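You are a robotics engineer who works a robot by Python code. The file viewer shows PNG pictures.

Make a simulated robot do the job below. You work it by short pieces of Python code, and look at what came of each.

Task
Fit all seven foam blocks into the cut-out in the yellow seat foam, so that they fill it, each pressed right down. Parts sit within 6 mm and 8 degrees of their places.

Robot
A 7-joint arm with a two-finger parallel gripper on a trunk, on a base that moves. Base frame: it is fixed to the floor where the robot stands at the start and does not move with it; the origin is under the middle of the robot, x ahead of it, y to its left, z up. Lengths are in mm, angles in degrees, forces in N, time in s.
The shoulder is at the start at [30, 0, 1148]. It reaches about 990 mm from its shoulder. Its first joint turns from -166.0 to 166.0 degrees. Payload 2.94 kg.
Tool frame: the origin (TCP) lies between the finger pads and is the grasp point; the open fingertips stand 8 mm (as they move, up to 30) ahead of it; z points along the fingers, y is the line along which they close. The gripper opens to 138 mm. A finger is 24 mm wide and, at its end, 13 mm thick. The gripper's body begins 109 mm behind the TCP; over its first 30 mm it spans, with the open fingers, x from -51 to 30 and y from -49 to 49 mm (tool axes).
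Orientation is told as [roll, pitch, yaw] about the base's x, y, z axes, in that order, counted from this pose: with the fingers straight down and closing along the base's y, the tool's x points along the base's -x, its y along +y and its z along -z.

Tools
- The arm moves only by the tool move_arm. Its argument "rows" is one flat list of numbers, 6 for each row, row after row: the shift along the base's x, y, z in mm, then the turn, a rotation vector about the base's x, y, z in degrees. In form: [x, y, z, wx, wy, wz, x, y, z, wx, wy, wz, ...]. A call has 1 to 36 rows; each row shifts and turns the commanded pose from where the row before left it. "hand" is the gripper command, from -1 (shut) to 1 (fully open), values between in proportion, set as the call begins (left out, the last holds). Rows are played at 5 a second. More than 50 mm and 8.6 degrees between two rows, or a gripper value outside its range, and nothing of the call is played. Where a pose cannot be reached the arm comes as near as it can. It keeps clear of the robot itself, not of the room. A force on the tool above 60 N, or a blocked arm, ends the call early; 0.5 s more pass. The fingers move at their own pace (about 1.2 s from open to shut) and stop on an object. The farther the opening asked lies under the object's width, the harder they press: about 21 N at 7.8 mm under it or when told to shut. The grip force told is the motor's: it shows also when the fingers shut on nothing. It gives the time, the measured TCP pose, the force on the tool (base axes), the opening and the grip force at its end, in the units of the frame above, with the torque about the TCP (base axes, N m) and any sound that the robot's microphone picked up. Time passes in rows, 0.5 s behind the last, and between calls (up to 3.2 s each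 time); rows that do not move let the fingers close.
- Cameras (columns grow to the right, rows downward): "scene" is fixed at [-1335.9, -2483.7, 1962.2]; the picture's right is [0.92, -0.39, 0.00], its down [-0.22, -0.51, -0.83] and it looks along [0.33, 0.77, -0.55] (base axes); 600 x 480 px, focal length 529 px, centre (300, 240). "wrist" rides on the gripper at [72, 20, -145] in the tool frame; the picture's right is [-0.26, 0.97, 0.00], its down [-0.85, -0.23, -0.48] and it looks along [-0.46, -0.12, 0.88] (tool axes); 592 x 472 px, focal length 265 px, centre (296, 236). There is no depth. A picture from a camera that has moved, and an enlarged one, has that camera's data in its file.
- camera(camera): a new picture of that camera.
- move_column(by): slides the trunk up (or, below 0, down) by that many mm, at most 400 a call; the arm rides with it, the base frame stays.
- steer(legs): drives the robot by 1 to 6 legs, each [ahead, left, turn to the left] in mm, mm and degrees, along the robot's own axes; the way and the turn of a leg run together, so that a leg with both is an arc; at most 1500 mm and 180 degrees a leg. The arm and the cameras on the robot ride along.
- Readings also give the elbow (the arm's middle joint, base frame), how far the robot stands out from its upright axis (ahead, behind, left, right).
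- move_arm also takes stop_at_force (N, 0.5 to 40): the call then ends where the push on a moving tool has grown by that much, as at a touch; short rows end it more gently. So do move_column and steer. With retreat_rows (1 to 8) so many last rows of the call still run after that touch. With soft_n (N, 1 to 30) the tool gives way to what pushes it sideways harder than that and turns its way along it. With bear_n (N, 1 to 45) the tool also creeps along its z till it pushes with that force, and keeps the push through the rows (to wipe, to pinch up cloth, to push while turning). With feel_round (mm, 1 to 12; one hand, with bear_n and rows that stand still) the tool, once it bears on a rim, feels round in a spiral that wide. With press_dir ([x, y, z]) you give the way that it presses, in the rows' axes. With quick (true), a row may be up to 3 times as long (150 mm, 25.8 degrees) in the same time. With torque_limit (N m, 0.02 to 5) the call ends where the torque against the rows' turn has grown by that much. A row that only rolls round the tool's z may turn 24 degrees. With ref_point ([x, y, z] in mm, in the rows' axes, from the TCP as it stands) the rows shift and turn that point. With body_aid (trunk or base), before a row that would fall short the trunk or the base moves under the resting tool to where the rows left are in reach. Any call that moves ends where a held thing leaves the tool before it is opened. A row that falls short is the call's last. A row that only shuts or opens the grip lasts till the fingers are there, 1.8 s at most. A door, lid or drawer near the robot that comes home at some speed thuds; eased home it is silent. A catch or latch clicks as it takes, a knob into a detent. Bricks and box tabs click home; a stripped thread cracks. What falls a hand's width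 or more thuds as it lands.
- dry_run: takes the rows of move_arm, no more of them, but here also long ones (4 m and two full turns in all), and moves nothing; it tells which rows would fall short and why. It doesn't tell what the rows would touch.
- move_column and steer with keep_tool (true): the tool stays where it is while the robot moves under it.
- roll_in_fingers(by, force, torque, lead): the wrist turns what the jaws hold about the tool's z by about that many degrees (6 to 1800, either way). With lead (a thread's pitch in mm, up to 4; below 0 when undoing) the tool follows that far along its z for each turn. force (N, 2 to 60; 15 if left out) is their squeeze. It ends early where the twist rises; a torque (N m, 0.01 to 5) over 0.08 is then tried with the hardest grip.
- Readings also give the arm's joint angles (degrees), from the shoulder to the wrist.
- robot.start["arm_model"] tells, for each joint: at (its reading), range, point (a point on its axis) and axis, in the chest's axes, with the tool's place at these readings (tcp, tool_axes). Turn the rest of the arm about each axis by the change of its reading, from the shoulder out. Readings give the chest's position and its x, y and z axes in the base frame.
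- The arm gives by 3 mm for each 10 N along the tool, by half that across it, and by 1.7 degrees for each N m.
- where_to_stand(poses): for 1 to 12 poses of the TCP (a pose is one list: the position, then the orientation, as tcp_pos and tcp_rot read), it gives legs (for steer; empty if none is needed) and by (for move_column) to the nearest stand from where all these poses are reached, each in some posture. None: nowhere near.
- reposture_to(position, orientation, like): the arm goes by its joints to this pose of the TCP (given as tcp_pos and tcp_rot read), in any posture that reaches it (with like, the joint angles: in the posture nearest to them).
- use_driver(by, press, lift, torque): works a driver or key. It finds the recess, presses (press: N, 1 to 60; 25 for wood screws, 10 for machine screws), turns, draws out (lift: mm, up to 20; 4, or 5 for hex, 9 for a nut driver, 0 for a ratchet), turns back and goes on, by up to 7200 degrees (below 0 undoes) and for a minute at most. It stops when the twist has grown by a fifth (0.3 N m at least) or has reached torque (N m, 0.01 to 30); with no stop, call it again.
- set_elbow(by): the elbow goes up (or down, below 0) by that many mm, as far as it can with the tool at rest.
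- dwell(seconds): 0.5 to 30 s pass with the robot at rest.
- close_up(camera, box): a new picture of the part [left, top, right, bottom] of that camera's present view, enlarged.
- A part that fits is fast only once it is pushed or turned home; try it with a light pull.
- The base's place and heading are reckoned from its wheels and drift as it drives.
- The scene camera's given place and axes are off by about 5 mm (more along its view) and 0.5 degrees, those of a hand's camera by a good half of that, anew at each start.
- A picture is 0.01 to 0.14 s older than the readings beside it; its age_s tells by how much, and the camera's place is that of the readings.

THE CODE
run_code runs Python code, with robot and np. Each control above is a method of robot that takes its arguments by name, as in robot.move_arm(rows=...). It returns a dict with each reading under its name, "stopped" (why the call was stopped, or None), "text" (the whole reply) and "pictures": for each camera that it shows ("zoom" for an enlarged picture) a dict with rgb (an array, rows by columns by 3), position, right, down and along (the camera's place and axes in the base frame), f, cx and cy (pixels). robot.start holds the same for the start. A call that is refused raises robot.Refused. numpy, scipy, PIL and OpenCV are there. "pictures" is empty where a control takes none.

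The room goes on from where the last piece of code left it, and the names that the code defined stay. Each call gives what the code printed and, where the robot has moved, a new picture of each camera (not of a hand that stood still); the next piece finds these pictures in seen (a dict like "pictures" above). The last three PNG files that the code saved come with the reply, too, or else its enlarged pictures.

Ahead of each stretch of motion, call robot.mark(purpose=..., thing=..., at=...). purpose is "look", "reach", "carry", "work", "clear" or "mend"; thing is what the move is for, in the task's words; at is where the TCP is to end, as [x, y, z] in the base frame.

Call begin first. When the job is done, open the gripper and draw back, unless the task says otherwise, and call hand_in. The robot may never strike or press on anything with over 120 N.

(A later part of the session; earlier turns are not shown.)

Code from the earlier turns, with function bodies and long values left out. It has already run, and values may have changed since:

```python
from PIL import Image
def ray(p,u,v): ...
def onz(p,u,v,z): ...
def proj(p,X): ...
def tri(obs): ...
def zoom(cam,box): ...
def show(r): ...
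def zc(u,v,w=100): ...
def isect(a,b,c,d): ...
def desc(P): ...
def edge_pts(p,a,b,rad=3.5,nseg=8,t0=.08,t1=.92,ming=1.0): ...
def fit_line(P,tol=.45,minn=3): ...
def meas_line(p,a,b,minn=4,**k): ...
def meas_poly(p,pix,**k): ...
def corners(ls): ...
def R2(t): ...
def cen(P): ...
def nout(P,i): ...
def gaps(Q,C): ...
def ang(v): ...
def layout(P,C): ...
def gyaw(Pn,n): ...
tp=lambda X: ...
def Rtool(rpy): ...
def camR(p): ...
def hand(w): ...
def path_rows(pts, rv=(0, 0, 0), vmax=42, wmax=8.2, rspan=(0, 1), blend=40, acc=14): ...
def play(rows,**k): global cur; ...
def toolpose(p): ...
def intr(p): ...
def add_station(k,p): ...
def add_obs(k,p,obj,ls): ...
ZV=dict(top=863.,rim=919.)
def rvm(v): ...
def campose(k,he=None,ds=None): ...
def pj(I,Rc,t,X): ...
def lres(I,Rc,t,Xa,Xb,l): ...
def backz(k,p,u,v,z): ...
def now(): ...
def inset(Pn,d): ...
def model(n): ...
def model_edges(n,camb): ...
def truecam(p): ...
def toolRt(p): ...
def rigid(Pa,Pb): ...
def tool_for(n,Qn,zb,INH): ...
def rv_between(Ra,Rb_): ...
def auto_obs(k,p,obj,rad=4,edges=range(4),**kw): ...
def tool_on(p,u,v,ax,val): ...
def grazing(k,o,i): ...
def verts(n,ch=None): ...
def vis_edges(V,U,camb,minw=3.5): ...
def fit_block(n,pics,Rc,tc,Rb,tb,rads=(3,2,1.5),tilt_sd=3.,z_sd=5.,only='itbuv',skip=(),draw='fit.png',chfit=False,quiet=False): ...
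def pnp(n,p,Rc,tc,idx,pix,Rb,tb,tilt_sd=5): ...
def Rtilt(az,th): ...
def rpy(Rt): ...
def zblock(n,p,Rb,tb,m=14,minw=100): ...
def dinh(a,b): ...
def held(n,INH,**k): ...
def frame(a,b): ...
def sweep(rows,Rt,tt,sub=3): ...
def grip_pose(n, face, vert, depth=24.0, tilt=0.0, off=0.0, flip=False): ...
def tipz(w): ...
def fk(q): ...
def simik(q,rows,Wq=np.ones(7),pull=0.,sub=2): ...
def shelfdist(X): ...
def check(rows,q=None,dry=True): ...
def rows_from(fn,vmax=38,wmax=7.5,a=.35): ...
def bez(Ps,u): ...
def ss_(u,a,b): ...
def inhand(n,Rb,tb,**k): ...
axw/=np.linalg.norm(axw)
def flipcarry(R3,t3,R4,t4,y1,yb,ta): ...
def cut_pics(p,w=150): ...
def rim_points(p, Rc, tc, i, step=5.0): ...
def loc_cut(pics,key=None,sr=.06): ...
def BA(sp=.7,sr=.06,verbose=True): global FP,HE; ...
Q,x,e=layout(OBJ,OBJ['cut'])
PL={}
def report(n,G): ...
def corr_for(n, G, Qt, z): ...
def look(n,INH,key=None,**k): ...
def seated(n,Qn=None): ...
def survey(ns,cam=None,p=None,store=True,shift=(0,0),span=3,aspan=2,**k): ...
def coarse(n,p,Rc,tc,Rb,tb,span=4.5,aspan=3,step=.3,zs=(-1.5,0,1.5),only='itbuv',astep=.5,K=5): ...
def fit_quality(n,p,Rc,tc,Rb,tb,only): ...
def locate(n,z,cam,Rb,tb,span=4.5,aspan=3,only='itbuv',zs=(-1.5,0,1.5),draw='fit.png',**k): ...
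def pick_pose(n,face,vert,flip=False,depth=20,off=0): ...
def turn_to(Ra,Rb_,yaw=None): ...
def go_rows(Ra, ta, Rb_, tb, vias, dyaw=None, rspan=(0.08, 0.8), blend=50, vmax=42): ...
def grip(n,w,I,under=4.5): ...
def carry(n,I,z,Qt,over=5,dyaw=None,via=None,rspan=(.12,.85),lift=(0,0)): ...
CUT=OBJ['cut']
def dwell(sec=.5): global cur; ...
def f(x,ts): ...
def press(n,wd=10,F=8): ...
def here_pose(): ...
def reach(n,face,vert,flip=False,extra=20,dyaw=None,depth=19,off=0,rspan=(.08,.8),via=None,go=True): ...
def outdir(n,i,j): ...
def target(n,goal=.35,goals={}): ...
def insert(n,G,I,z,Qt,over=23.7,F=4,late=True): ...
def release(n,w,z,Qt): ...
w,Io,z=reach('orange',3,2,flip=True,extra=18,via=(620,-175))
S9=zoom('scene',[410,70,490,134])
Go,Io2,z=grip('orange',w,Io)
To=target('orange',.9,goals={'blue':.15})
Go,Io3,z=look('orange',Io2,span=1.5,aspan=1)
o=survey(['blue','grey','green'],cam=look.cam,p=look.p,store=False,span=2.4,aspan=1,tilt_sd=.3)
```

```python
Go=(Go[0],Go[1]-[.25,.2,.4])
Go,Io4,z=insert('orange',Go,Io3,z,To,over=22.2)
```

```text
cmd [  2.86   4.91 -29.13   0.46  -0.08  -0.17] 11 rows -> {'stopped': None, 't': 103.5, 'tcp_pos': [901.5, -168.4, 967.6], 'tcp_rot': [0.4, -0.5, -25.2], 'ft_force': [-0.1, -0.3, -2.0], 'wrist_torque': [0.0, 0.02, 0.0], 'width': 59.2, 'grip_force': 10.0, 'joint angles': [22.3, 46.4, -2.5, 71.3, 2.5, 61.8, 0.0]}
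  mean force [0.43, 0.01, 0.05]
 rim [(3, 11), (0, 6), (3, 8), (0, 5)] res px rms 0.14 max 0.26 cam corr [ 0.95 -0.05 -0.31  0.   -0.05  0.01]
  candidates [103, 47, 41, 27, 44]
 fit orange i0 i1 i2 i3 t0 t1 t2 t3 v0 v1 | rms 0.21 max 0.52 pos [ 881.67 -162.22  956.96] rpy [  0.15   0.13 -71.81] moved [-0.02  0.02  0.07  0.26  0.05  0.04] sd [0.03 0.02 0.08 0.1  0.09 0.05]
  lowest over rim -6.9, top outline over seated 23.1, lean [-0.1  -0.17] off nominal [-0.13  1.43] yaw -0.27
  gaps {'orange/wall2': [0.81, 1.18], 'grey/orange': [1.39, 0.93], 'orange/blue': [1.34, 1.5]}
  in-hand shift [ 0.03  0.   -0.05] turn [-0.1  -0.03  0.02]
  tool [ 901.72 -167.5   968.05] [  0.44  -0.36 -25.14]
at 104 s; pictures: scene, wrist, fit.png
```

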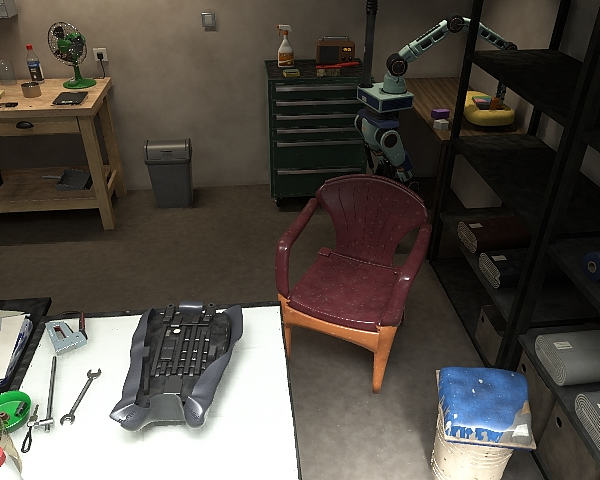

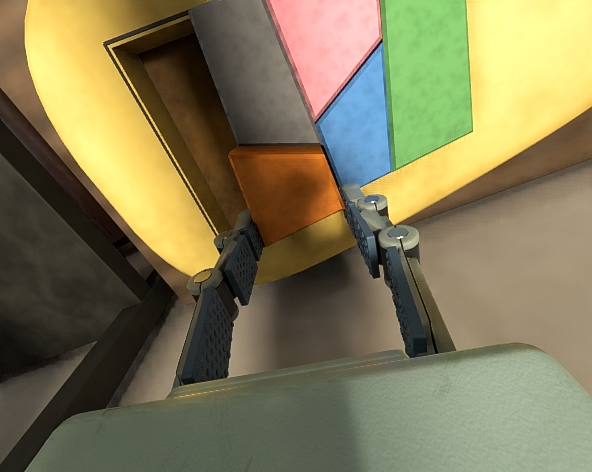

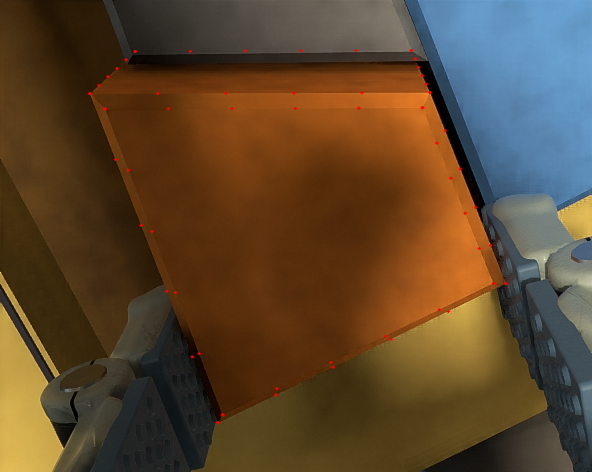

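```python
r=play([[*(-1.3*axw),-.8,0,0,0],[0]*6],stop_at_force=4)
G=release('orange',w,z,To)
```

```text
cmd [ 0.4   1.24 -0.8   0.    0.    0.  ] 2 rows -> {'stopped': None, 't': 104.1, 'tcp_pos': [902.6, -166.3, 967.1], 'tcp_rot': [0.4, -0.5, -25.2], 'ft_force': [-0.1, 0.0, 0.8], 'wrist_torque': [0.0, 0.01, -0.02], 'width': 59.2, 'grip_force': 9.7, 'joint angles': [22.2, 46.4, -2.5, 71.3, 2.5, 61.8, 0.2]}
cmd [0. 0. 6. 0. 0. 0.] 5 rows -> {'stopped': None, 't': 106.0, 'tcp_pos': [901.6, -166.2, 974.0], 'tcp_rot': [0.4, -0.5, -25.2], 'ft_force': [0.1, 0.5, -0.5], 'wrist_torque': [0.01, -0.01, 0.0], 'width': 64.5, 'grip_force': 0.0, 'joint angles': [22.2, 45.9, -2.5, 71.2, 2.5, 62.4, 0.2]}
 rim [(3, 13), (0, 8), (3, 7)] res px rms 0.14 max 0.23 cam corr [ 0.14 -0.33  0.05 -0.   -0.03 -0.02]
  candidates [95, 79, 75, 50, 36]
 fit orange i0 i1 i2 i3 t0 t1 t2 t3 | rms 0.13 max 0.23 pos [ 879.6  -163.76  933.6 ] rpy [ -0.3   -0.22 -72.71] moved [ 0.  0. -0. -0.  0. -0.] sd [0.03 0.03 0.12 0.2  0.22 0.06]
  lowest over rim -30.4, top outline over seated -0.2, lean [0.22 0.3 ] off nominal [-2.42 -0.44] yaw -1.17
  gaps {'orange/wall2': [2.24, 3.57], 'grey/orange': [1.25, -0.08], 'orange/blue': [3.55, 4.28]}
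  tool [ 901.38 -166.28  973.34] [  0.36  -0.41 -25.11]
at 106 s; pictures: scene, wrist, s0.png
```

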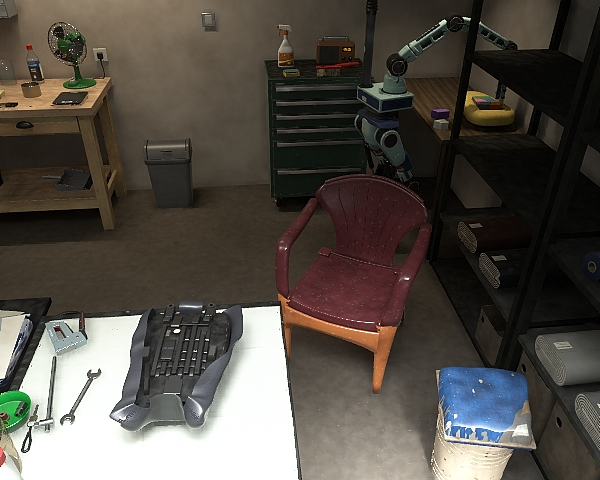

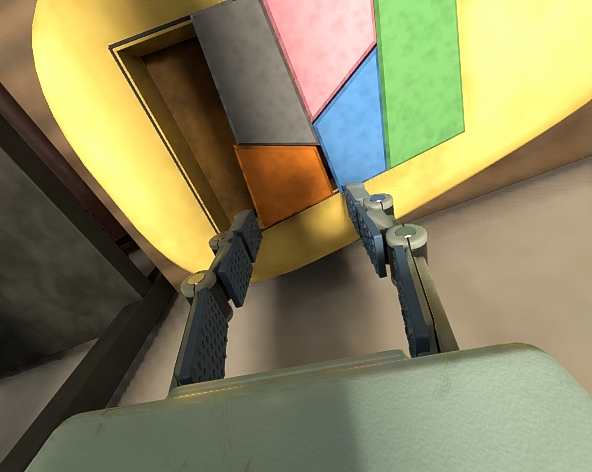

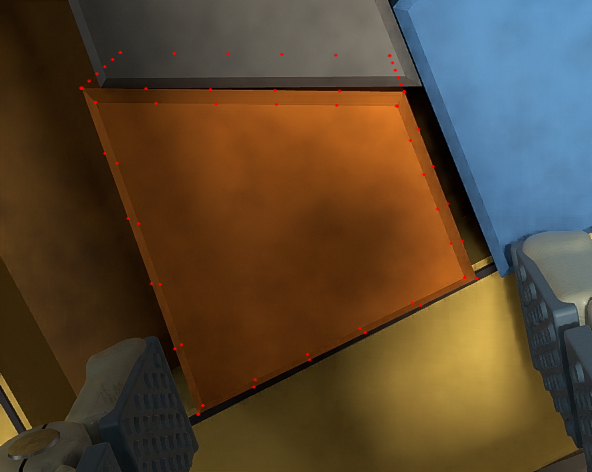

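```python
Rt,tt=survey.tool;g=cen(PL['orange']);sl=cen(To)-g;u=sl/np.linalg.norm(sl);g=g-3*u;sl=sl+2.8*u;zc_=ZV['rim']+16+29.5;d=g-tt[:2];h=tt[2]-zc_;print(sl)
robot.mark(purpose='work',thing='orange foam block',at=[*(g+sl).tolist(),float(zc_)])
k=5;rows=[[*(d/k),-(h-5)/k,0,0,0]]*k+[[0,0,-2,0,0,0]]*6+[[0,0,-1.8,0,0,0]]+[[*(sl/3),0,0,0,0]]*3+[[0]*6]*2
r=play(rows,hand=hand(10),stop_at_force=7,retreat_rows=6);print(r.get('mean force'))
o=survey(['orange'],shift=u*2,span=3,aspan=2,tilt_sd=1)
```

```text
[4.45 4.84]
cmd [-19.37   5.15 -16.83   0.     0.     0.  ] 17 rows -> {'stopped': None, 't': 109.9, 'tcp_pos': [881.8, -163.2, 966.0], 'tcp_rot': [0.0, -0.3, -25.2], 'ft_force': [-1.8, -3.7, 6.0], 'wrist_torque': [-0.07, 0.15, 0.06], 'width': 10.0, 'grip_force': 1.0, 'joint angles': [22.2, 43.4, -2.8, 77.4, 2.2, 58.9, 0.0]}
[-2.77, -2.5, 5.75]
 rim [(3, 15), (0, 9), (3, 8)] res px rms 0.07 max 0.10 cam corr [-0.19 -0.26  0.17 -0.01 -0.01 -0.03]
  candidates [44, 42, 43, 50, 32]
 fit orange i0 i1 i2 i3 t0 t1 t2 t3 | rms 0.53 max 1.46 pos [ 880.52 -160.65  933.23] rpy [  0.38  -0.03 -72.68] moved [-0.05  0.02  0.18  0.44 -0.19  0.01] sd [0.06 0.04 0.14 0.23 0.2  0.07]
  lowest over rim -30.8, top outline over seated -0.6, lean [-0.37 -0.08] off nominal [-1.09  2.94] yaw -1.14
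  gaps {'orange/wall2': [1.61, 2.91], 'grey/orange': [0.02, -1.28], 'orange/blue': [-0.05, 0.66]}
  tool [ 881.26 -162.26  966.06] [  0.09  -0.42 -25.12]
at 110 s; pictures: scene, wrist, s0.png
```

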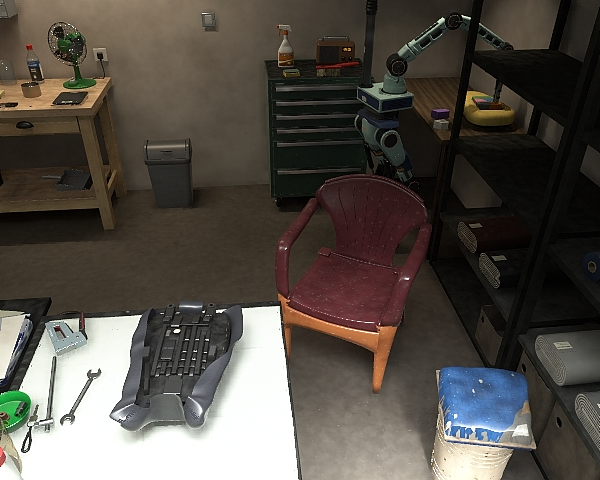

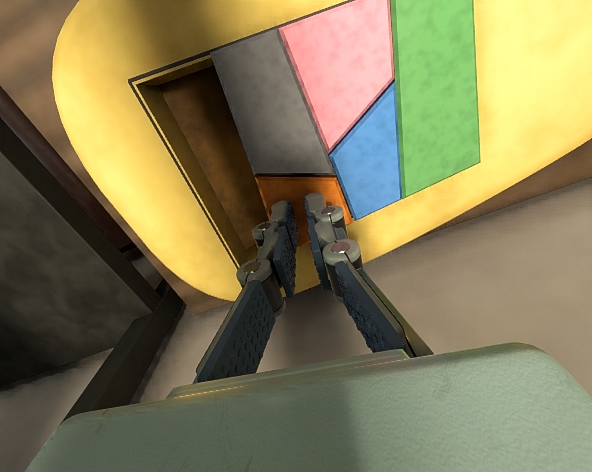

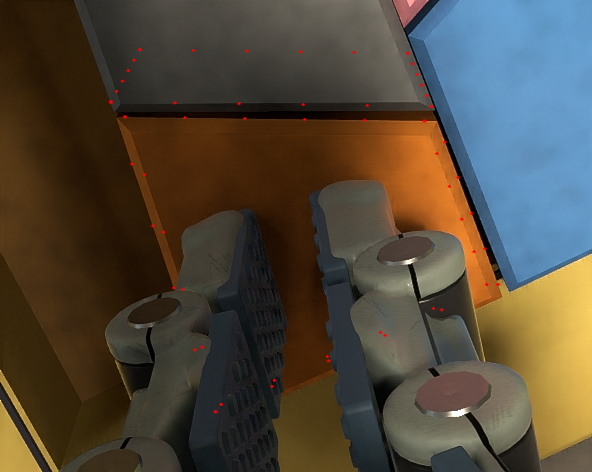

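```python
o=survey(['orange'],cam=survey.cam,p=survey.p,shift=(1.5,-1.5),span=1.2,aspan=1,tilt_sd=.3,z_sd=.3,zs=(0,))
w,Iu,z=reach('purple',0,2,flip=True)
```

```text
candidates [67, 47, 35, 41, -1]
 fit orange i0 i1 i2 i3 t0 t1 t2 t3 | rms 0.36 max 1.04 pos [ 882.76 -161.34  934.69] rpy [ -0.08   0.1  -72.75] moved [-0.01  0.01  0.05  0.03  0.03 -0.01] sd [0.05 0.03 0.12 0.21 0.19 0.07]
  lowest over rim -29.2, top outline over seated 0.9, lean [ 0.1  -0.07] off nominal [0.82 2.24] yaw -1.21
  gaps {'orange/wall2': [-0.43, 0.95], 'grey/orange': [1.94, 0.57], 'orange/blue': [0.09, 0.85]}
  tool [ 881.26 -162.26  966.06] [  0.09  -0.42 -25.12]
purple w 80.8 yaw -75.0 place yaw -87.4 tcp [649.58  16.65 870.36] com in tool [-0.29 -3.37  7.77]
  check: shelf arm 188 hand 184, over table 159, wall 128 end q [  5.  24.  -6. 138.   8.  18.  56.] elbow [ 516.   56. 1463.] max step 10.6 every row is in reach
cmd [ 0.  0. 10.  0.  0.  0.] 1 rows -> {'stopped': None, 't': 110.6, 'tcp_pos': [883.0, -161.1, 973.3], 'tcp_rot': [0.4, -0.5, -25.2], 'ft_force': [0.2, -0.9, 0.7], 'wrist_torque': [0.01, 0.02, 0.0], 'width': 9.7, 'grip_force': 0.1, 'joint angles': [22.2, 42.7, -2.6, 77.3, 2.5, 59.6, -0.2]}
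cmd [-231.84  179.4  -105.19    0.38    0.19  -49.89] 13 rows -> {'stopped': None, 't': 113.6, 'tcp_pos': [650.1, 19.9, 868.8], 'tcp_rot': [0.5, 0.0, -74.8], 'ft_force': [-0.3, -0.1, 0.2], 'wrist_torque': [-0.04, 0.02, 0.01], 'width': 101.3, 'grip_force': 0.0, 'joint angles': [4.8, 23.9, -6.2, 139.0, 9.4, 16.9, 55.4]}
  candidates [109, 45, 41, 59, 24]
 fit purple i0 i1 i2 t0 t1 t2 b1 v1 v2 | rms 0.09 max 0.18 pos [646.18  16.31 861.97] rpy [ 0.07 -0.04  0.04] moved [ 0. -0. -0.  0. -0.  0.] sd [0.03 0.03 0.06 0.06 0.09 0.04]
[[-11.06 -42.31   5.31]
 [ 39.56 -42.08   5.28]
 [ -2.86  38.55   6.05]
 [-41.41  28.67   5.98]]
at 114 s; pictures: scene, wrist, s0.png, fit.png
```

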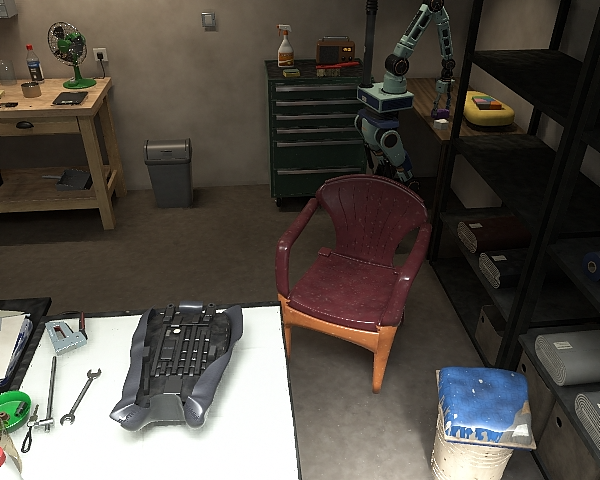

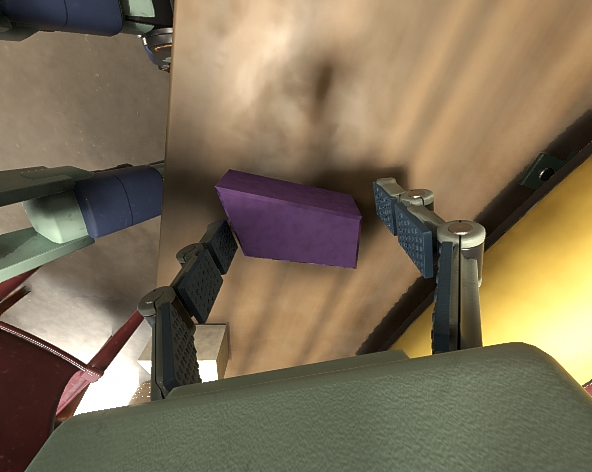

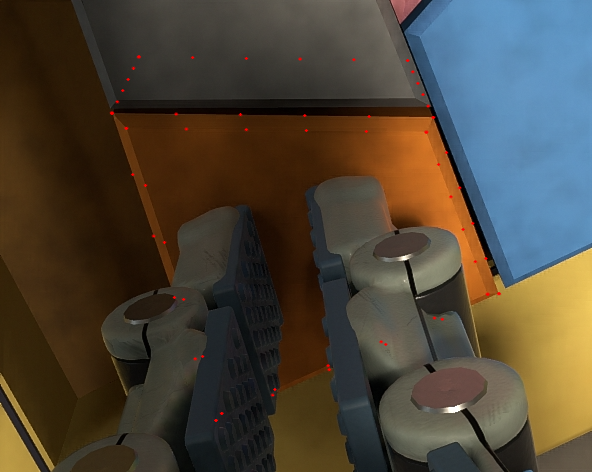

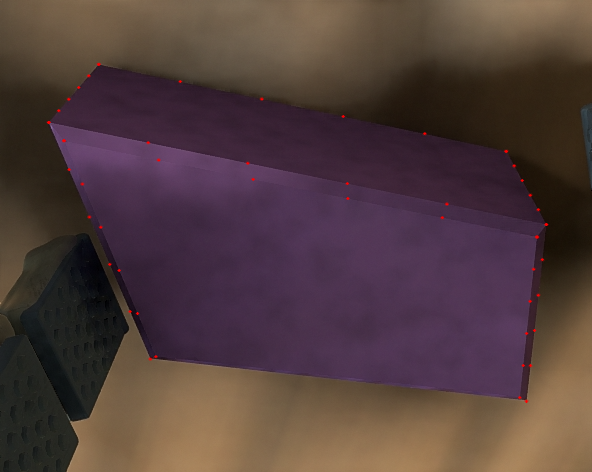

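```python
Gu_,Iu2,z=grip('purple',w,Iu)
def by_walls(n,ws):
    N=np.array([nout(CUT,k) for k in ws]);return Q[n]+np.linalg.solve(N,[.6-v for v in ws.values()])
Tu=by_walls('purple',{2:.3,3:2.1});print({k:np.round(v,2) for k,v in gaps({**PL,'purple':Tu},CUT).items() if 'purple' in k[0]+k[1]})
carry('purple',Iu2,z,by_walls('purple',{2:3.5,3:2.1}),over=22)
Gu_,Iu3,z=look('purple',Iu2,span=1.5,aspan=1)
o=survey(['orange','grey'],cam=look.cam,p=look.p,store=False,span=2.1,aspan=1.5,tilt_sd=.5)
for n in o: print(n,o[n][1]-seated(n)[1])
```

```text
cmd [0. 0. 0. 0. 0. 0.] 1 rows -> {'stopped': None, 't': 114.6, 'tcp_pos': [650.0, 19.9, 868.9], 'tcp_rot': [0.4, 0.0, -74.8], 'ft_force': [0.6, 0.3, -0.4], 'wrist_torque': [0.0, 0.03, -0.02], 'width': 81.0, 'grip_force': 10.0, 'joint angles': [4.8, 23.9, -6.2, 139.0, 9.4, 17.0, 55.4]}
  candidates [103, 52, 41, 78, 63]
 fit purple i0 i1 i2 t0 t1 t2 b1 v1 v2 | rms 0.17 max 0.65 pos [648.11  16.95 861.89] rpy [ 0.05 -0.08  0.02] moved [-0.  0.  0. -0.  0.  0.] sd [0.03 0.03 0.06 0.06 0.09 0.04]
  in-hand shift [0.02 2.12 0.18] turn [-0.08 -0.07  0.04]
  tool [650.29  20.58 867.75] [  0.55   0.06 -74.7 ]
[[-11.012076502635445, -40.19633486057446, 5.526989900716982], [39.61120275185625, -39.93498608307398, 5.561825361148993], [-2.8680473331761314, 40.67214008068135, 6.173594318182447], [-41.41064278442422, 30.76100470196514, 6.070048960827727]]
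{('purple', 'wall3'): array([2.1, 2.1]), ('purple', 'wall2'): array([0.26, 0.31]), ('orange', 'purple'): array([1.31, 2.63]), ('grey.v', 'purple'): array([2.29]), ('purple.v', 'grey'): array([2.17])}
  check: shelf arm 148 hand 141, over table 161, wall 143 end q [ 18.  41. -16.  78.  12.  62.  52.] elbow [ 587.  -15. 1396.] max step 8.3 every row is in reach
  to [ 856.52 -197.88  991.66] [  0.45   0.04 -87.12]
cmd [ 206.37 -218.12  123.34   -0.03    0.09  -12.42] 15 rows -> {'stopped': None, 't': 118.0, 'tcp_pos': [854.8, -197.7, 992.1], 'tcp_rot': [0.3, 0.1, -87.2], 'ft_force': [0.0, 0.5, -0.5], 'wrist_torque': [-0.04, 0.0, 0.02], 'width': 81.0, 'grip_force': 10.1, 'joint angles': [18.2, 41.2, -15.8, 78.3, 12.1, 61.9, 51.2]}
 rim [(0, 9), (3, 6)] res px rms 0.07 max 0.10 cam corr [ 0.27  0.42 -0.27  0.01 -0.01 -0.02]
  candidates [100, 51, 75, 75, 50]
 fit purple i0 i1 i2 t0 t1 t2 b1 v1 v2 | rms 0.09 max 0.23 pos [ 852.29 -200.35  984.38] rpy [  0.11   0.29 -12.35] moved [ 0.   -0.    0.    0.    0.01 -0.  ] sd [0.03 0.03 0.06 0.06 0.09 0.04]
  lowest over rim 20.3, top outline over seated 50.6, lean [ 0.26 -0.17] off nominal [-3.94  3.23] yaw 0.05
  gaps {'purple/wall3': [2.31, 2.24], 'purple/wall2': [5.08, 5.1], 'orange/purple': [1.5, 2.87], 'grey.v/purple': [2.54], 'purple.v/grey': [2.42]}
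  in-hand shift [ 0.01  0.01 -0.01] turn [0.06 0.04 0.01]
  tool [ 855.22 -197.32  990.23] [  0.26   0.18 -87.06]
  candidates [84, 70, 70, 40, 24]
 fit orange i0 i1 i2 i3 t0 t2 t3 | rms 0.11 max 0.20 pos [ 882.51 -161.68  933.53] rpy [ -0.15  -0.13 -72.65] moved [ 0.   -0.   -0.01 -0.03  0.02 -0.  ] sd [0.03 0.03 0.13 0.23 0.24 0.05]
  lowest over rim -30.4, top outline over seated -0.3, lean [0.11 0.17] off nominal [0.57 1.74] yaw -1.11
  gaps {'orange/wall2': [-0.24, 1.04], 'grey/orange': [2.05, 0.77], 'orange/blue': [0.66, 1.36]}
  candidates [84, 61, 36, 34, 64]
 fit grey i0 i1 i2 i3 t0 t2 t3 | rms 0.13 max 0.28 pos [ 823.73 -135.47  934.1 ] rpy [ 0.23  0.14 10.25] moved [ 0.   -0.   -0.01  0.02  0.02 -0.  ] sd [0.03 0.02 0.14 0.19 0.22 0.04]
  lowest over rim -29.9, top outline over seated 0.3, lean [ 0.18 -0.2 ] off nominal [0.63 2.72] yaw -0.05
  gaps {'grey/wall0': [-0.01, 0.03], 'grey/orange': [2.03, 0.93], 'pink/grey': [-0.08, -0.3], 'blue.v/grey': [0.0], 'grey.v/blue': [0.01]}
  tool [ 855.22 -197.32  990.23] [  0.26   0.18 -87.04]
orange [-0.25 -0.34 -0.28]
grey [0.07 0.1  0.29]
at 118 s; pictures: scene, wrist, fit.png, s0.png, s1.png
```

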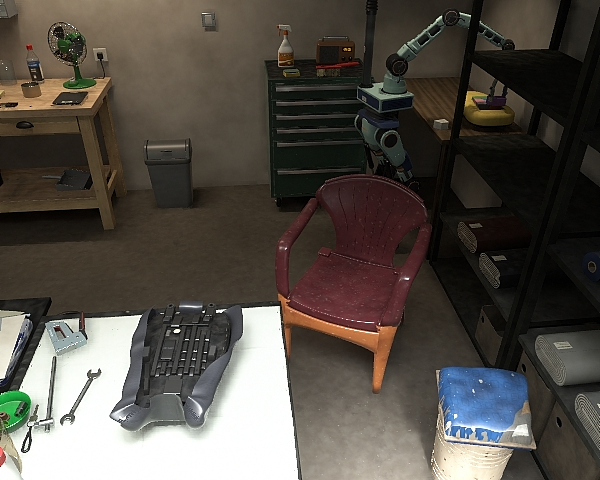

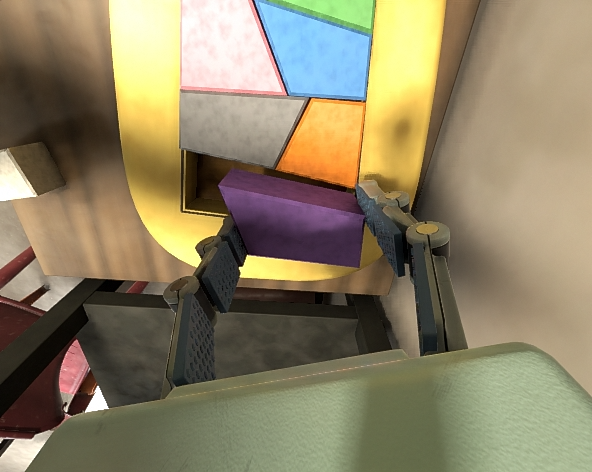

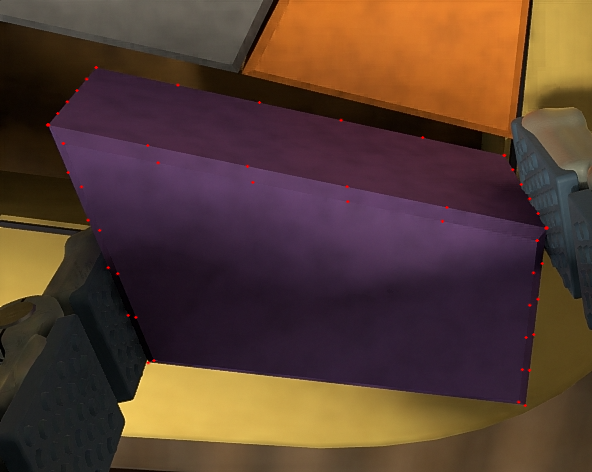

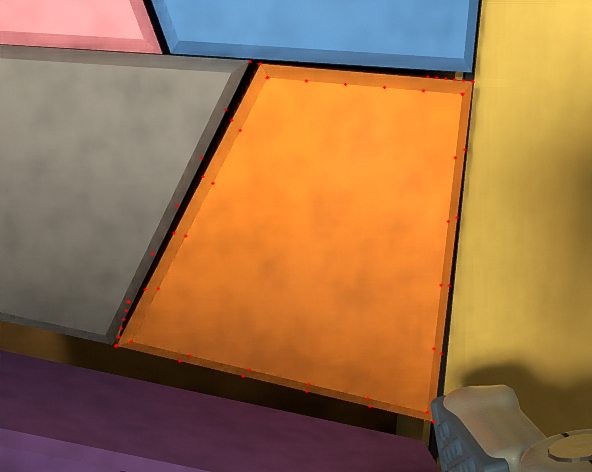

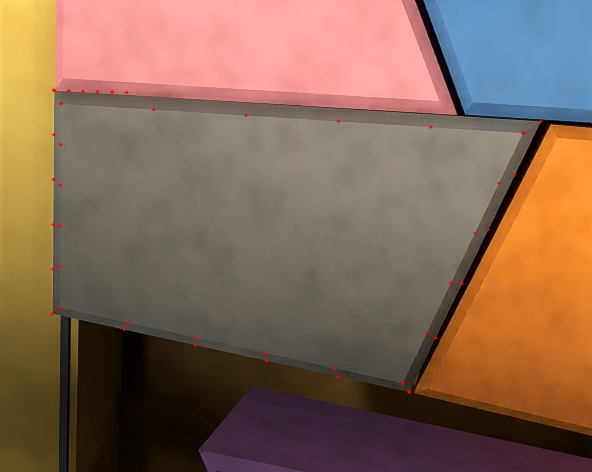

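```python
for n in o: PL[n]=(verts(n)@o[n][0].T+o[n][1])[4:8,:2]
Tu=by_walls('purple',{2:.1,3:1.8})
Gu_,Iu4,z=insert('purple',Gu_,Iu3,z,Tu,over=24.3)
o=survey(['grey'],cam=look.cam,p=look.p,store=False,span=1.5,aspan=1,tilt_sd=.5)
for n in o: print(n,o[n][1]-seated(n)[1])
```

```text
cmd [  4.66  -2.22 -26.27   0.     0.     0.  ] 11 rows -> {'stopped': None, 't': 120.3, 'tcp_pos': [861.4, -201.2, 964.9], 'tcp_rot': [0.1, 0.2, -87.2], 'ft_force': [-2.6, 0.9, -1.0], 'wrist_torque': [0.02, 0.1, -0.02], 'width': 81.0, 'grip_force': 10.0, 'joint angles': [18.7, 44.2, -15.4, 77.5, 12.6, 60.0, 51.0]}
  mean force [-2.43, 0.73, -0.21]
 rim [(3, 8)] res px rms 0.04 max 0.04 cam corr [ 0.23  0.76 -0.36  0.01 -0.    0.  ]
  candidates [89, 53, 70, 47, 40]
 fit purple i0 i1 i2 t0 t1 t2 v1 v2 | rms 0.08 max 0.17 pos [ 857.46 -203.68  959.72] rpy [  0.05   0.42 -12.4 ] moved [ 0.   -0.   -0.01 -0.    0.    0.01] sd [0.03 0.03 0.06 0.08 0.11 0.04]
  lowest over rim -4.4, top outline over seated 25.9, lean [ 0.39 -0.14] off nominal [ 1.13 -0.12] yaw -0.00
  gaps {'purple/wall3': [0.88, 0.89], 'purple/wall2': [-0.57, -0.52], 'orange/purple': [2.08, 3.28], 'grey.v/purple': [3.39], 'purple.v/grey': [3.4]}
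  in-hand shift [-0.01 -0.03  0.01] turn [-0.04 -0.04 -0.02]
  tool [ 860.42 -200.65  965.58] [  0.09   0.19 -87.13]
  candidates [88, 70, 39, 25, 37]
 fit grey i0 i1 i2 i3 t0 t1 t2 t3 | rms 0.30 max 1.06 pos [ 824.24 -135.15  935.04] rpy [-0.05 -0.03 10.23] moved [ 0.  0.  0. -0. -0.  0.] sd [0.04 0.02 0.13 0.16 0.18 0.04]
  lowest over rim -28.8, top outline over seated 1.2, lean [-0.04  0.04] off nominal [1.29 2.87] yaw -0.08
  gaps {'grey/wall0': [0.51, 0.57], 'grey/orange': [1.61, 0.64], 'pink/grey': [-0.38, -0.63], 'blue.v/grey': [-0.3], 'grey.v/blue': [-0.29]}
  tool [ 860.42 -200.65  965.58] [  0.09   0.18 -87.14]
grey [0.51 0.32 1.23]
at 120 s; pictures: scene, wrist, fit.png, s0.png
```

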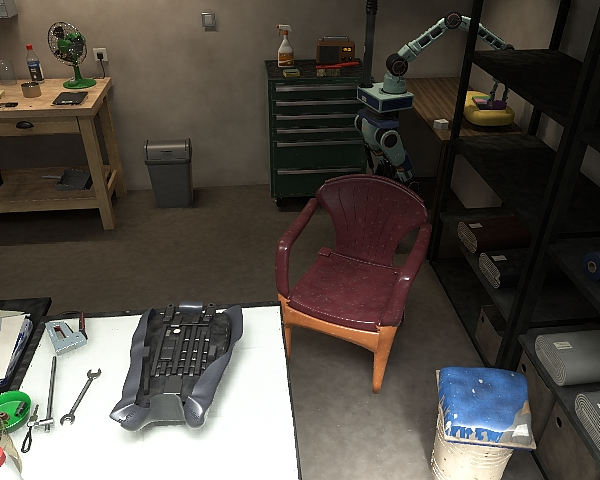

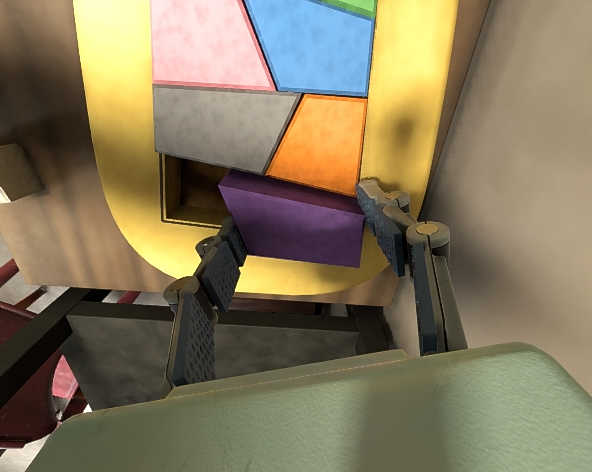

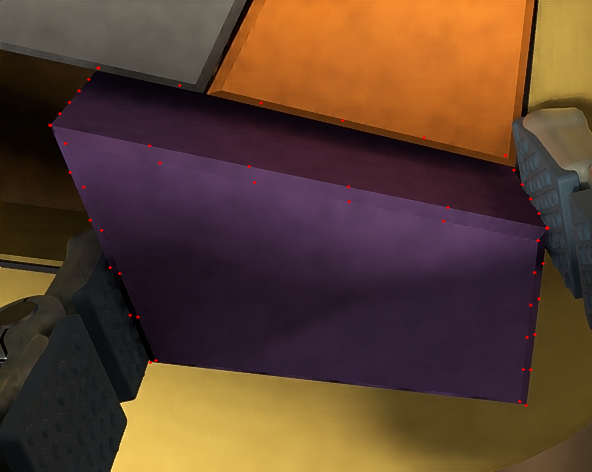

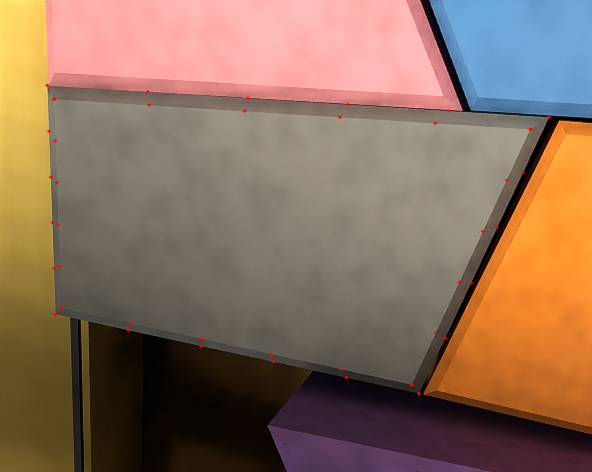

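```python
r=play([[-.3,1.4,-.4,0,0,0],[0]*6,[0]*6]);print(r.get('mean force'))
G=release('purple',w,z,Tu)
o=survey(['grey'],cam=survey.cam,p=survey.p,store=False,span=1.5,aspan=1,tilt_sd=.5)
for n in o: print(n,o[n][1]-seated(n)[1])
Image.fromarray(zc(265,190,240)['rgb']).save('a.png')
```

```text
cmd [-0.3  1.4 -0.4  0.   0.   0. ] 3 rows -> {'stopped': None, 't': 121.0, 'tcp_pos': [861.5, -201.1, 964.9], 'tcp_rot': [0.0, 0.1, -87.2], 'ft_force': [-2.9, -0.2, -0.1], 'wrist_torque': [0.01, 0.11, -0.04], 'width': 81.0, 'grip_force': 10.0, 'joint angles': [18.6, 44.2, -15.5, 77.5, 12.5, 60.0, 51.1]}
[-3.09, -0.52, 0.27]
cmd [0. 0. 6. 0. 0. 0.] 5 rows -> {'stopped': None, 't': 122.6, 'tcp_pos': [861.2, -201.6, 970.7], 'tcp_rot': [0.4, -0.1, -87.2], 'ft_force': [0.2, 0.4, 0.9], 'wrist_torque': [0.0, -0.02, 0.01], 'width': 85.2, 'grip_force': 0.1, 'joint angles': [18.4, 43.5, -15.5, 77.8, 12.5, 59.9, 51.1]}
 rim [(3, 8)] res px rms 0.06 max 0.07 cam corr [ 0.28  1.1  -0.45  0.01 -0.01 -0.04]
  candidates [95, 84, 62, 36, 78]
 fit purple i0 i1 i2 i3 t0 t1 t2 t3 | rms 0.14 max 0.31 pos [ 855.   -202.99  934.51] rpy [  0.39   0.   -12.28] moved [ 0.   -0.    0.    0.    0.02 -0.  ] sd [0.03 0.05 0.1  0.15 0.18 0.07]
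  lowest over rim -29.5, top outline over seated 0.7, lean [-0.08 -0.38] off nominal [-0.99  0.74] yaw 0.12
  gaps {'purple/wall3': [1.05, 0.89], 'purple/wall2': [1.7, 1.67], 'orange/purple': [2.11, 3.45], 'grey.v/purple': [3.56], 'purple.v/grey': [3.63]}
  tool [ 860.61 -199.8   970.23] [  0.44  -0.02 -87.13]
  candidates [84, 42, 33, 44, 40]
 fit grey i0 i1 i2 i3 t0 t2 t3 | rms 0.09 max 0.16 pos [ 823.19 -135.03  934.64] rpy [ 0.14 -0.04 10.22] moved [-0.   -0.    0.    0.01 -0.   -0.  ] sd [0.04 0.02 0.13 0.15 0.18 0.03]
  lowest over rim -29.2, top outline over seated 0.8, lean [-0.01 -0.14] off nominal [0.22 3.13] yaw -0.08
  gaps {'grey/wall0': [-0.56, -0.5], 'grey/orange': [2.57, 1.61], 'pink/grey': [-0.34, -0.6], 'grey.v/purple': [4.09], 'purple.v/grey': [4.16], 'blue.v/grey': [-0.26], 'grey.v/blue': [-0.24]}
  tool [ 860.61 -199.8   970.23] [  0.44  -0.02 -87.13]
grey [-0.54  0.45  0.83]
at 123 s; pictures: scene, wrist, s0.png, a.png
```

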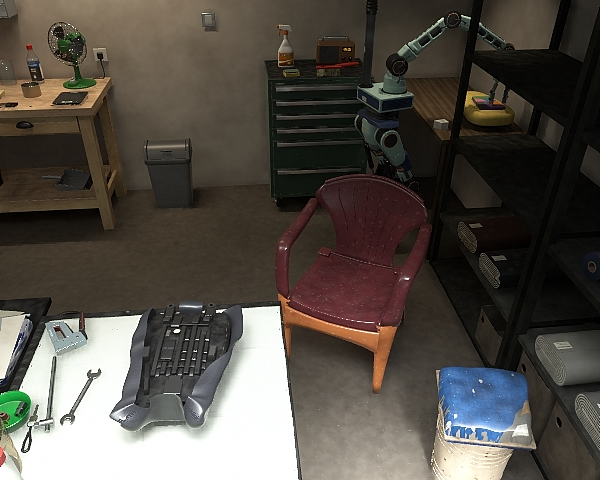

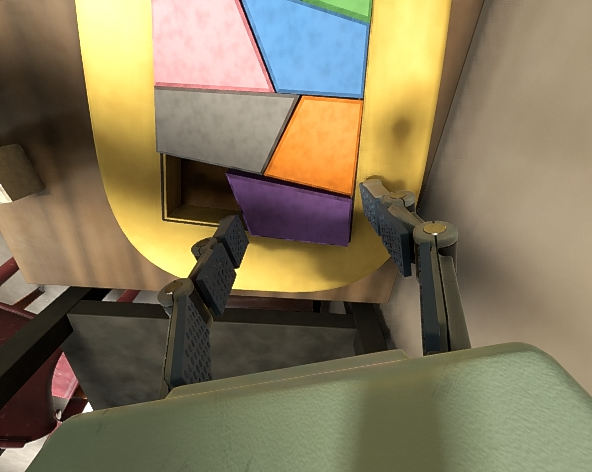

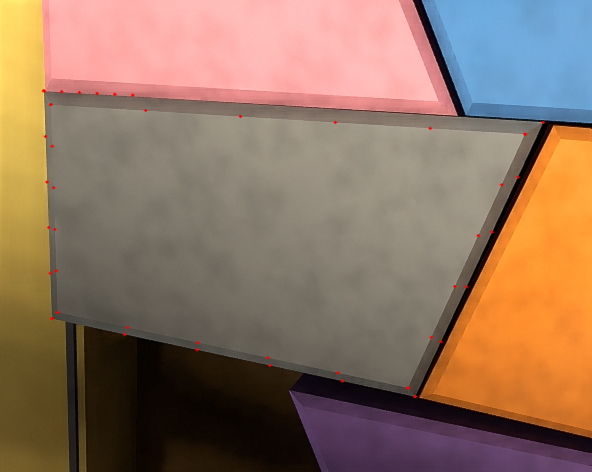

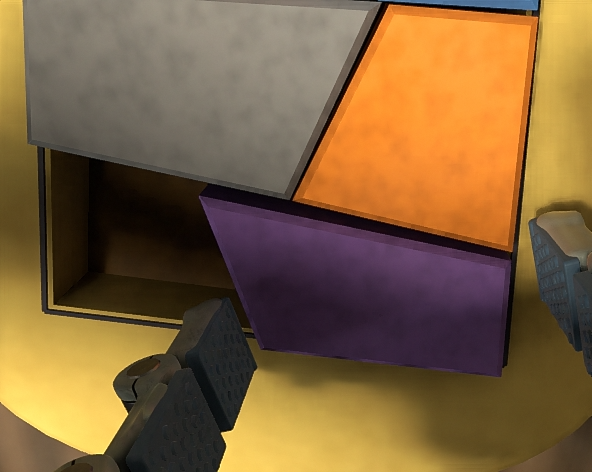

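```python
PL['purple']=PL['purple']+[.54,-.45]
Rt,tt=survey.tool;tt=tt+[.54,-.45,-.8];g=cen(PL['purple']);sl=cen(by_walls('purple',{2:0,3:1.8}))-g;u=sl/np.linalg.norm(sl);g=g-1.5*u;sl=sl+2.8*u;zc_=ZV['rim']+16+29.5;d=g-tt[:2];h=tt[2]-zc_;print(sl,h)
robot.mark(purpose='work',thing='purple foam block',at=[*(g+sl).tolist(),float(zc_)])
k=4;rows=[[*(d/k),0,0,0,0]]*k+[[0,0,-2,0,0,0]]*6+[[0,0,-1.8,0,0,0]]+[[*(sl/2),0,0,0,0]]*2+[[0]*6]*2
r=play(rows,hand=hand(10),stop_at_force=7,retreat_rows=5);print(r.get('mean force'))
o=survey(['purple','grey'],store=False,span=1.8,aspan=1,tilt_sd=.5)
for n in o: print(n,o[n][1]-seated(n)[1])
```

```text
[3.59 2.59] 4.125332880782139
cmd [ -3.23  -1.47 -13.8    0.     0.     0.  ] 15 rows -> {'stopped': None, 't': 126.1, 'tcp_pos': [857.7, -203.7, 966.4], 'tcp_rot': [0.2, -0.1, -87.2], 'ft_force': [-2.4, -0.6, 4.2], 'wrist_torque': [0.03, 0.13, 0.04], 'width': 9.9, 'grip_force': 1.3, 'joint angles': [18.7, 43.7, -15.6, 78.5, 12.5, 59.3, 50.8]}
[-2.04, -0.9, 3.57]
 rim [(0, 9), (3, 12)] res px rms 0.02 max 0.03 cam corr [-0.22  0.33  0.03  0.01  0.    0.02]
  candidates [65, 62, 59, 40, 53]
 fit purple i0 i1 i2 i3 t0 t1 t2 t3 | rms 0.33 max 0.99 pos [ 857.13 -202.68  934.61] rpy [  0.57   0.17 -12.53] moved [ 0.02  0.01  0.04  0.07  0.04 -0.02] sd [0.06 0.06 0.18 0.22 0.26 0.1 ]
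  lowest over rim -29.6, top outline over seated 0.8, lean [ 0.04 -0.59] off nominal [1.05 1.19] yaw -0.13
  gaps {'purple/wall3': [1.98, 2.16], 'purple/wall2': [-0.26, -0.11], 'orange/purple': [1.01, 2.07], 'grey.v/purple': [2.17], 'purple.v/grey': [2.13]}
  candidates [85, 35, 57, 31, 36]
 fit grey i0 i1 i2 i3 t0 t1 t2 t3 | rms 0.31 max 1.03 pos [ 823.96 -135.35  934.64] rpy [ 0.   -0.06 10.23] moved [-0.   -0.   -0.    0.01 -0.   -0.  ] sd [0.04 0.02 0.13 0.17 0.19 0.04]
  lowest over rim -29.2, top outline over seated 0.8, lean [-0.06 -0.01] off nominal [1.02 2.71] yaw -0.07
  gaps {'grey/wall0': [0.34, 0.4], 'grey/orange': [1.7, 0.73], 'pink/grey': [-0.16, -0.4], 'grey.v/purple': [4.22], 'purple.v/grey': [4.3], 'blue.v/grey': [-0.07], 'grey.v/blue': [-0.06]}
  tool [ 856.68 -202.65  965.7 ] [  0.32  -0.06 -87.23]
purple [1.59 0.75 0.8 ]
grey [0.23 0.12 0.83]
at 126 s; pictures: scene, wrist, s0.png, s1.png
```

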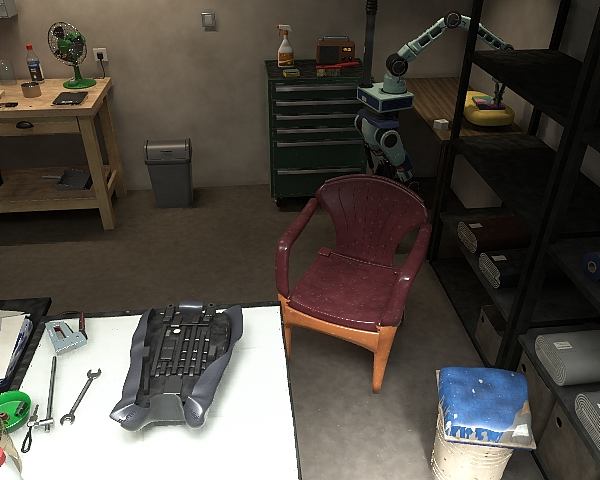

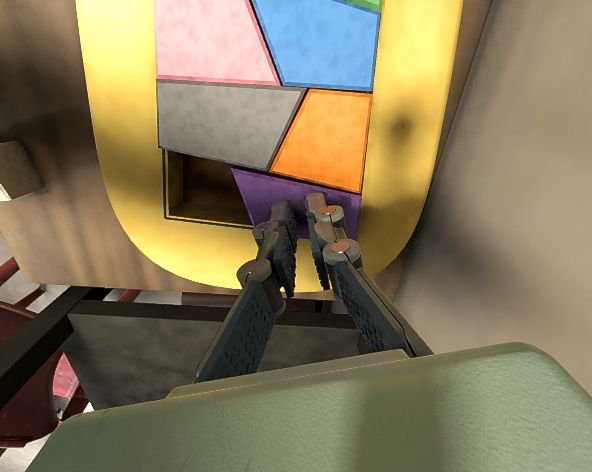

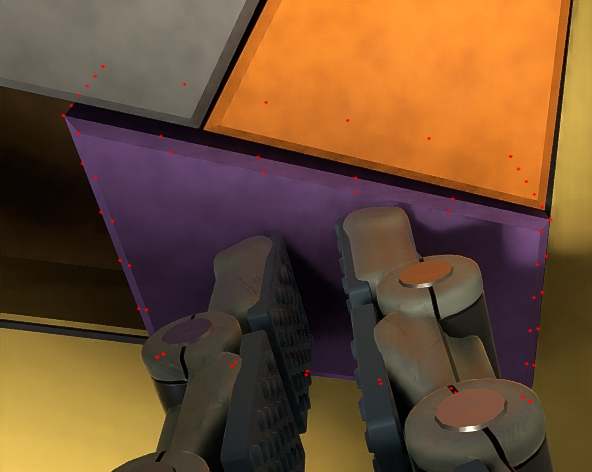

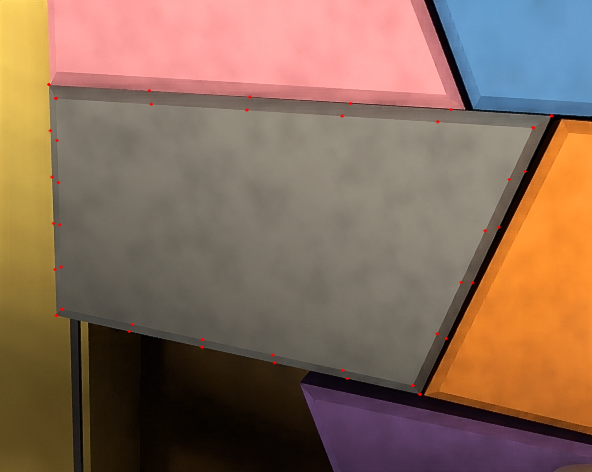

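```python
PL['purple']=(verts('purple')@o['purple'][0].T+o['purple'][1])[4:8,:2]-[.23,.12]
w,Iw,z=reach('white',0,2,flip=True,depth=18)
```

```text
white w 62.7 yaw -67.4 place yaw 92.6 tcp [ 549.12 -120.62  874.03] com in tool [-9.16 -4.97 11.44]
  check: shelf arm 143 hand 127, over table 162, wall 141 end q [ 31.  21. -13. 144.  16.  16.   9.] elbow [ 475.  -14. 1471.] max step 9.8 every row is in reach
cmd [ 0.  0. 10.  0.  0.  0.] 1 rows -> {'stopped': None, 't': 126.7, 'tcp_pos': [856.7, -202.6, 973.9], 'tcp_rot': [0.4, 0.0, -87.3], 'ft_force': [0.7, -0.5, 0.0], 'wrist_torque': [-0.02, 0.0, 0.0], 'width': 9.5, 'grip_force': 0.1, 'joint angles': [18.6, 42.9, -15.7, 78.4, 12.5, 60.1, 50.8]}
cmd [-307.98   82.86 -101.61   -0.07    0.32   19.8 ] 13 rows -> {'stopped': None, 't': 129.7, 'tcp_pos': [548.1, -118.8, 870.3], 'tcp_rot': [0.1, 0.1, -67.5], 'ft_force': [-0.6, 1.0, -0.3], 'wrist_torque': [0.01, -0.01, -0.02], 'width': 81.9, 'grip_force': 0.1, 'joint angles': [31.6, 21.6, -12.5, 144.0, 17.5, 15.7, 7.3]}
  candidates [108, 81, 40, 19, 76]
 fit white i0 i1 i2 t0 t1 t2 b1 v1 v2 | rms 0.07 max 0.12 pos [ 547.25 -131.01  862.45] rpy [-0.01 -0.08  0.02] moved [-0.  0.  0. -0. -0. -0.] sd [0.02 0.03 0.07 0.05 0.08 0.04]
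[[-27.46 -31.82   8.48]
 [ 23.26 -31.73   8.62]
 [ -3.28  30.94   8.58]
 [-48.14   7.79   8.44]]
at 130 s; pictures: scene, wrist, fit.png
```

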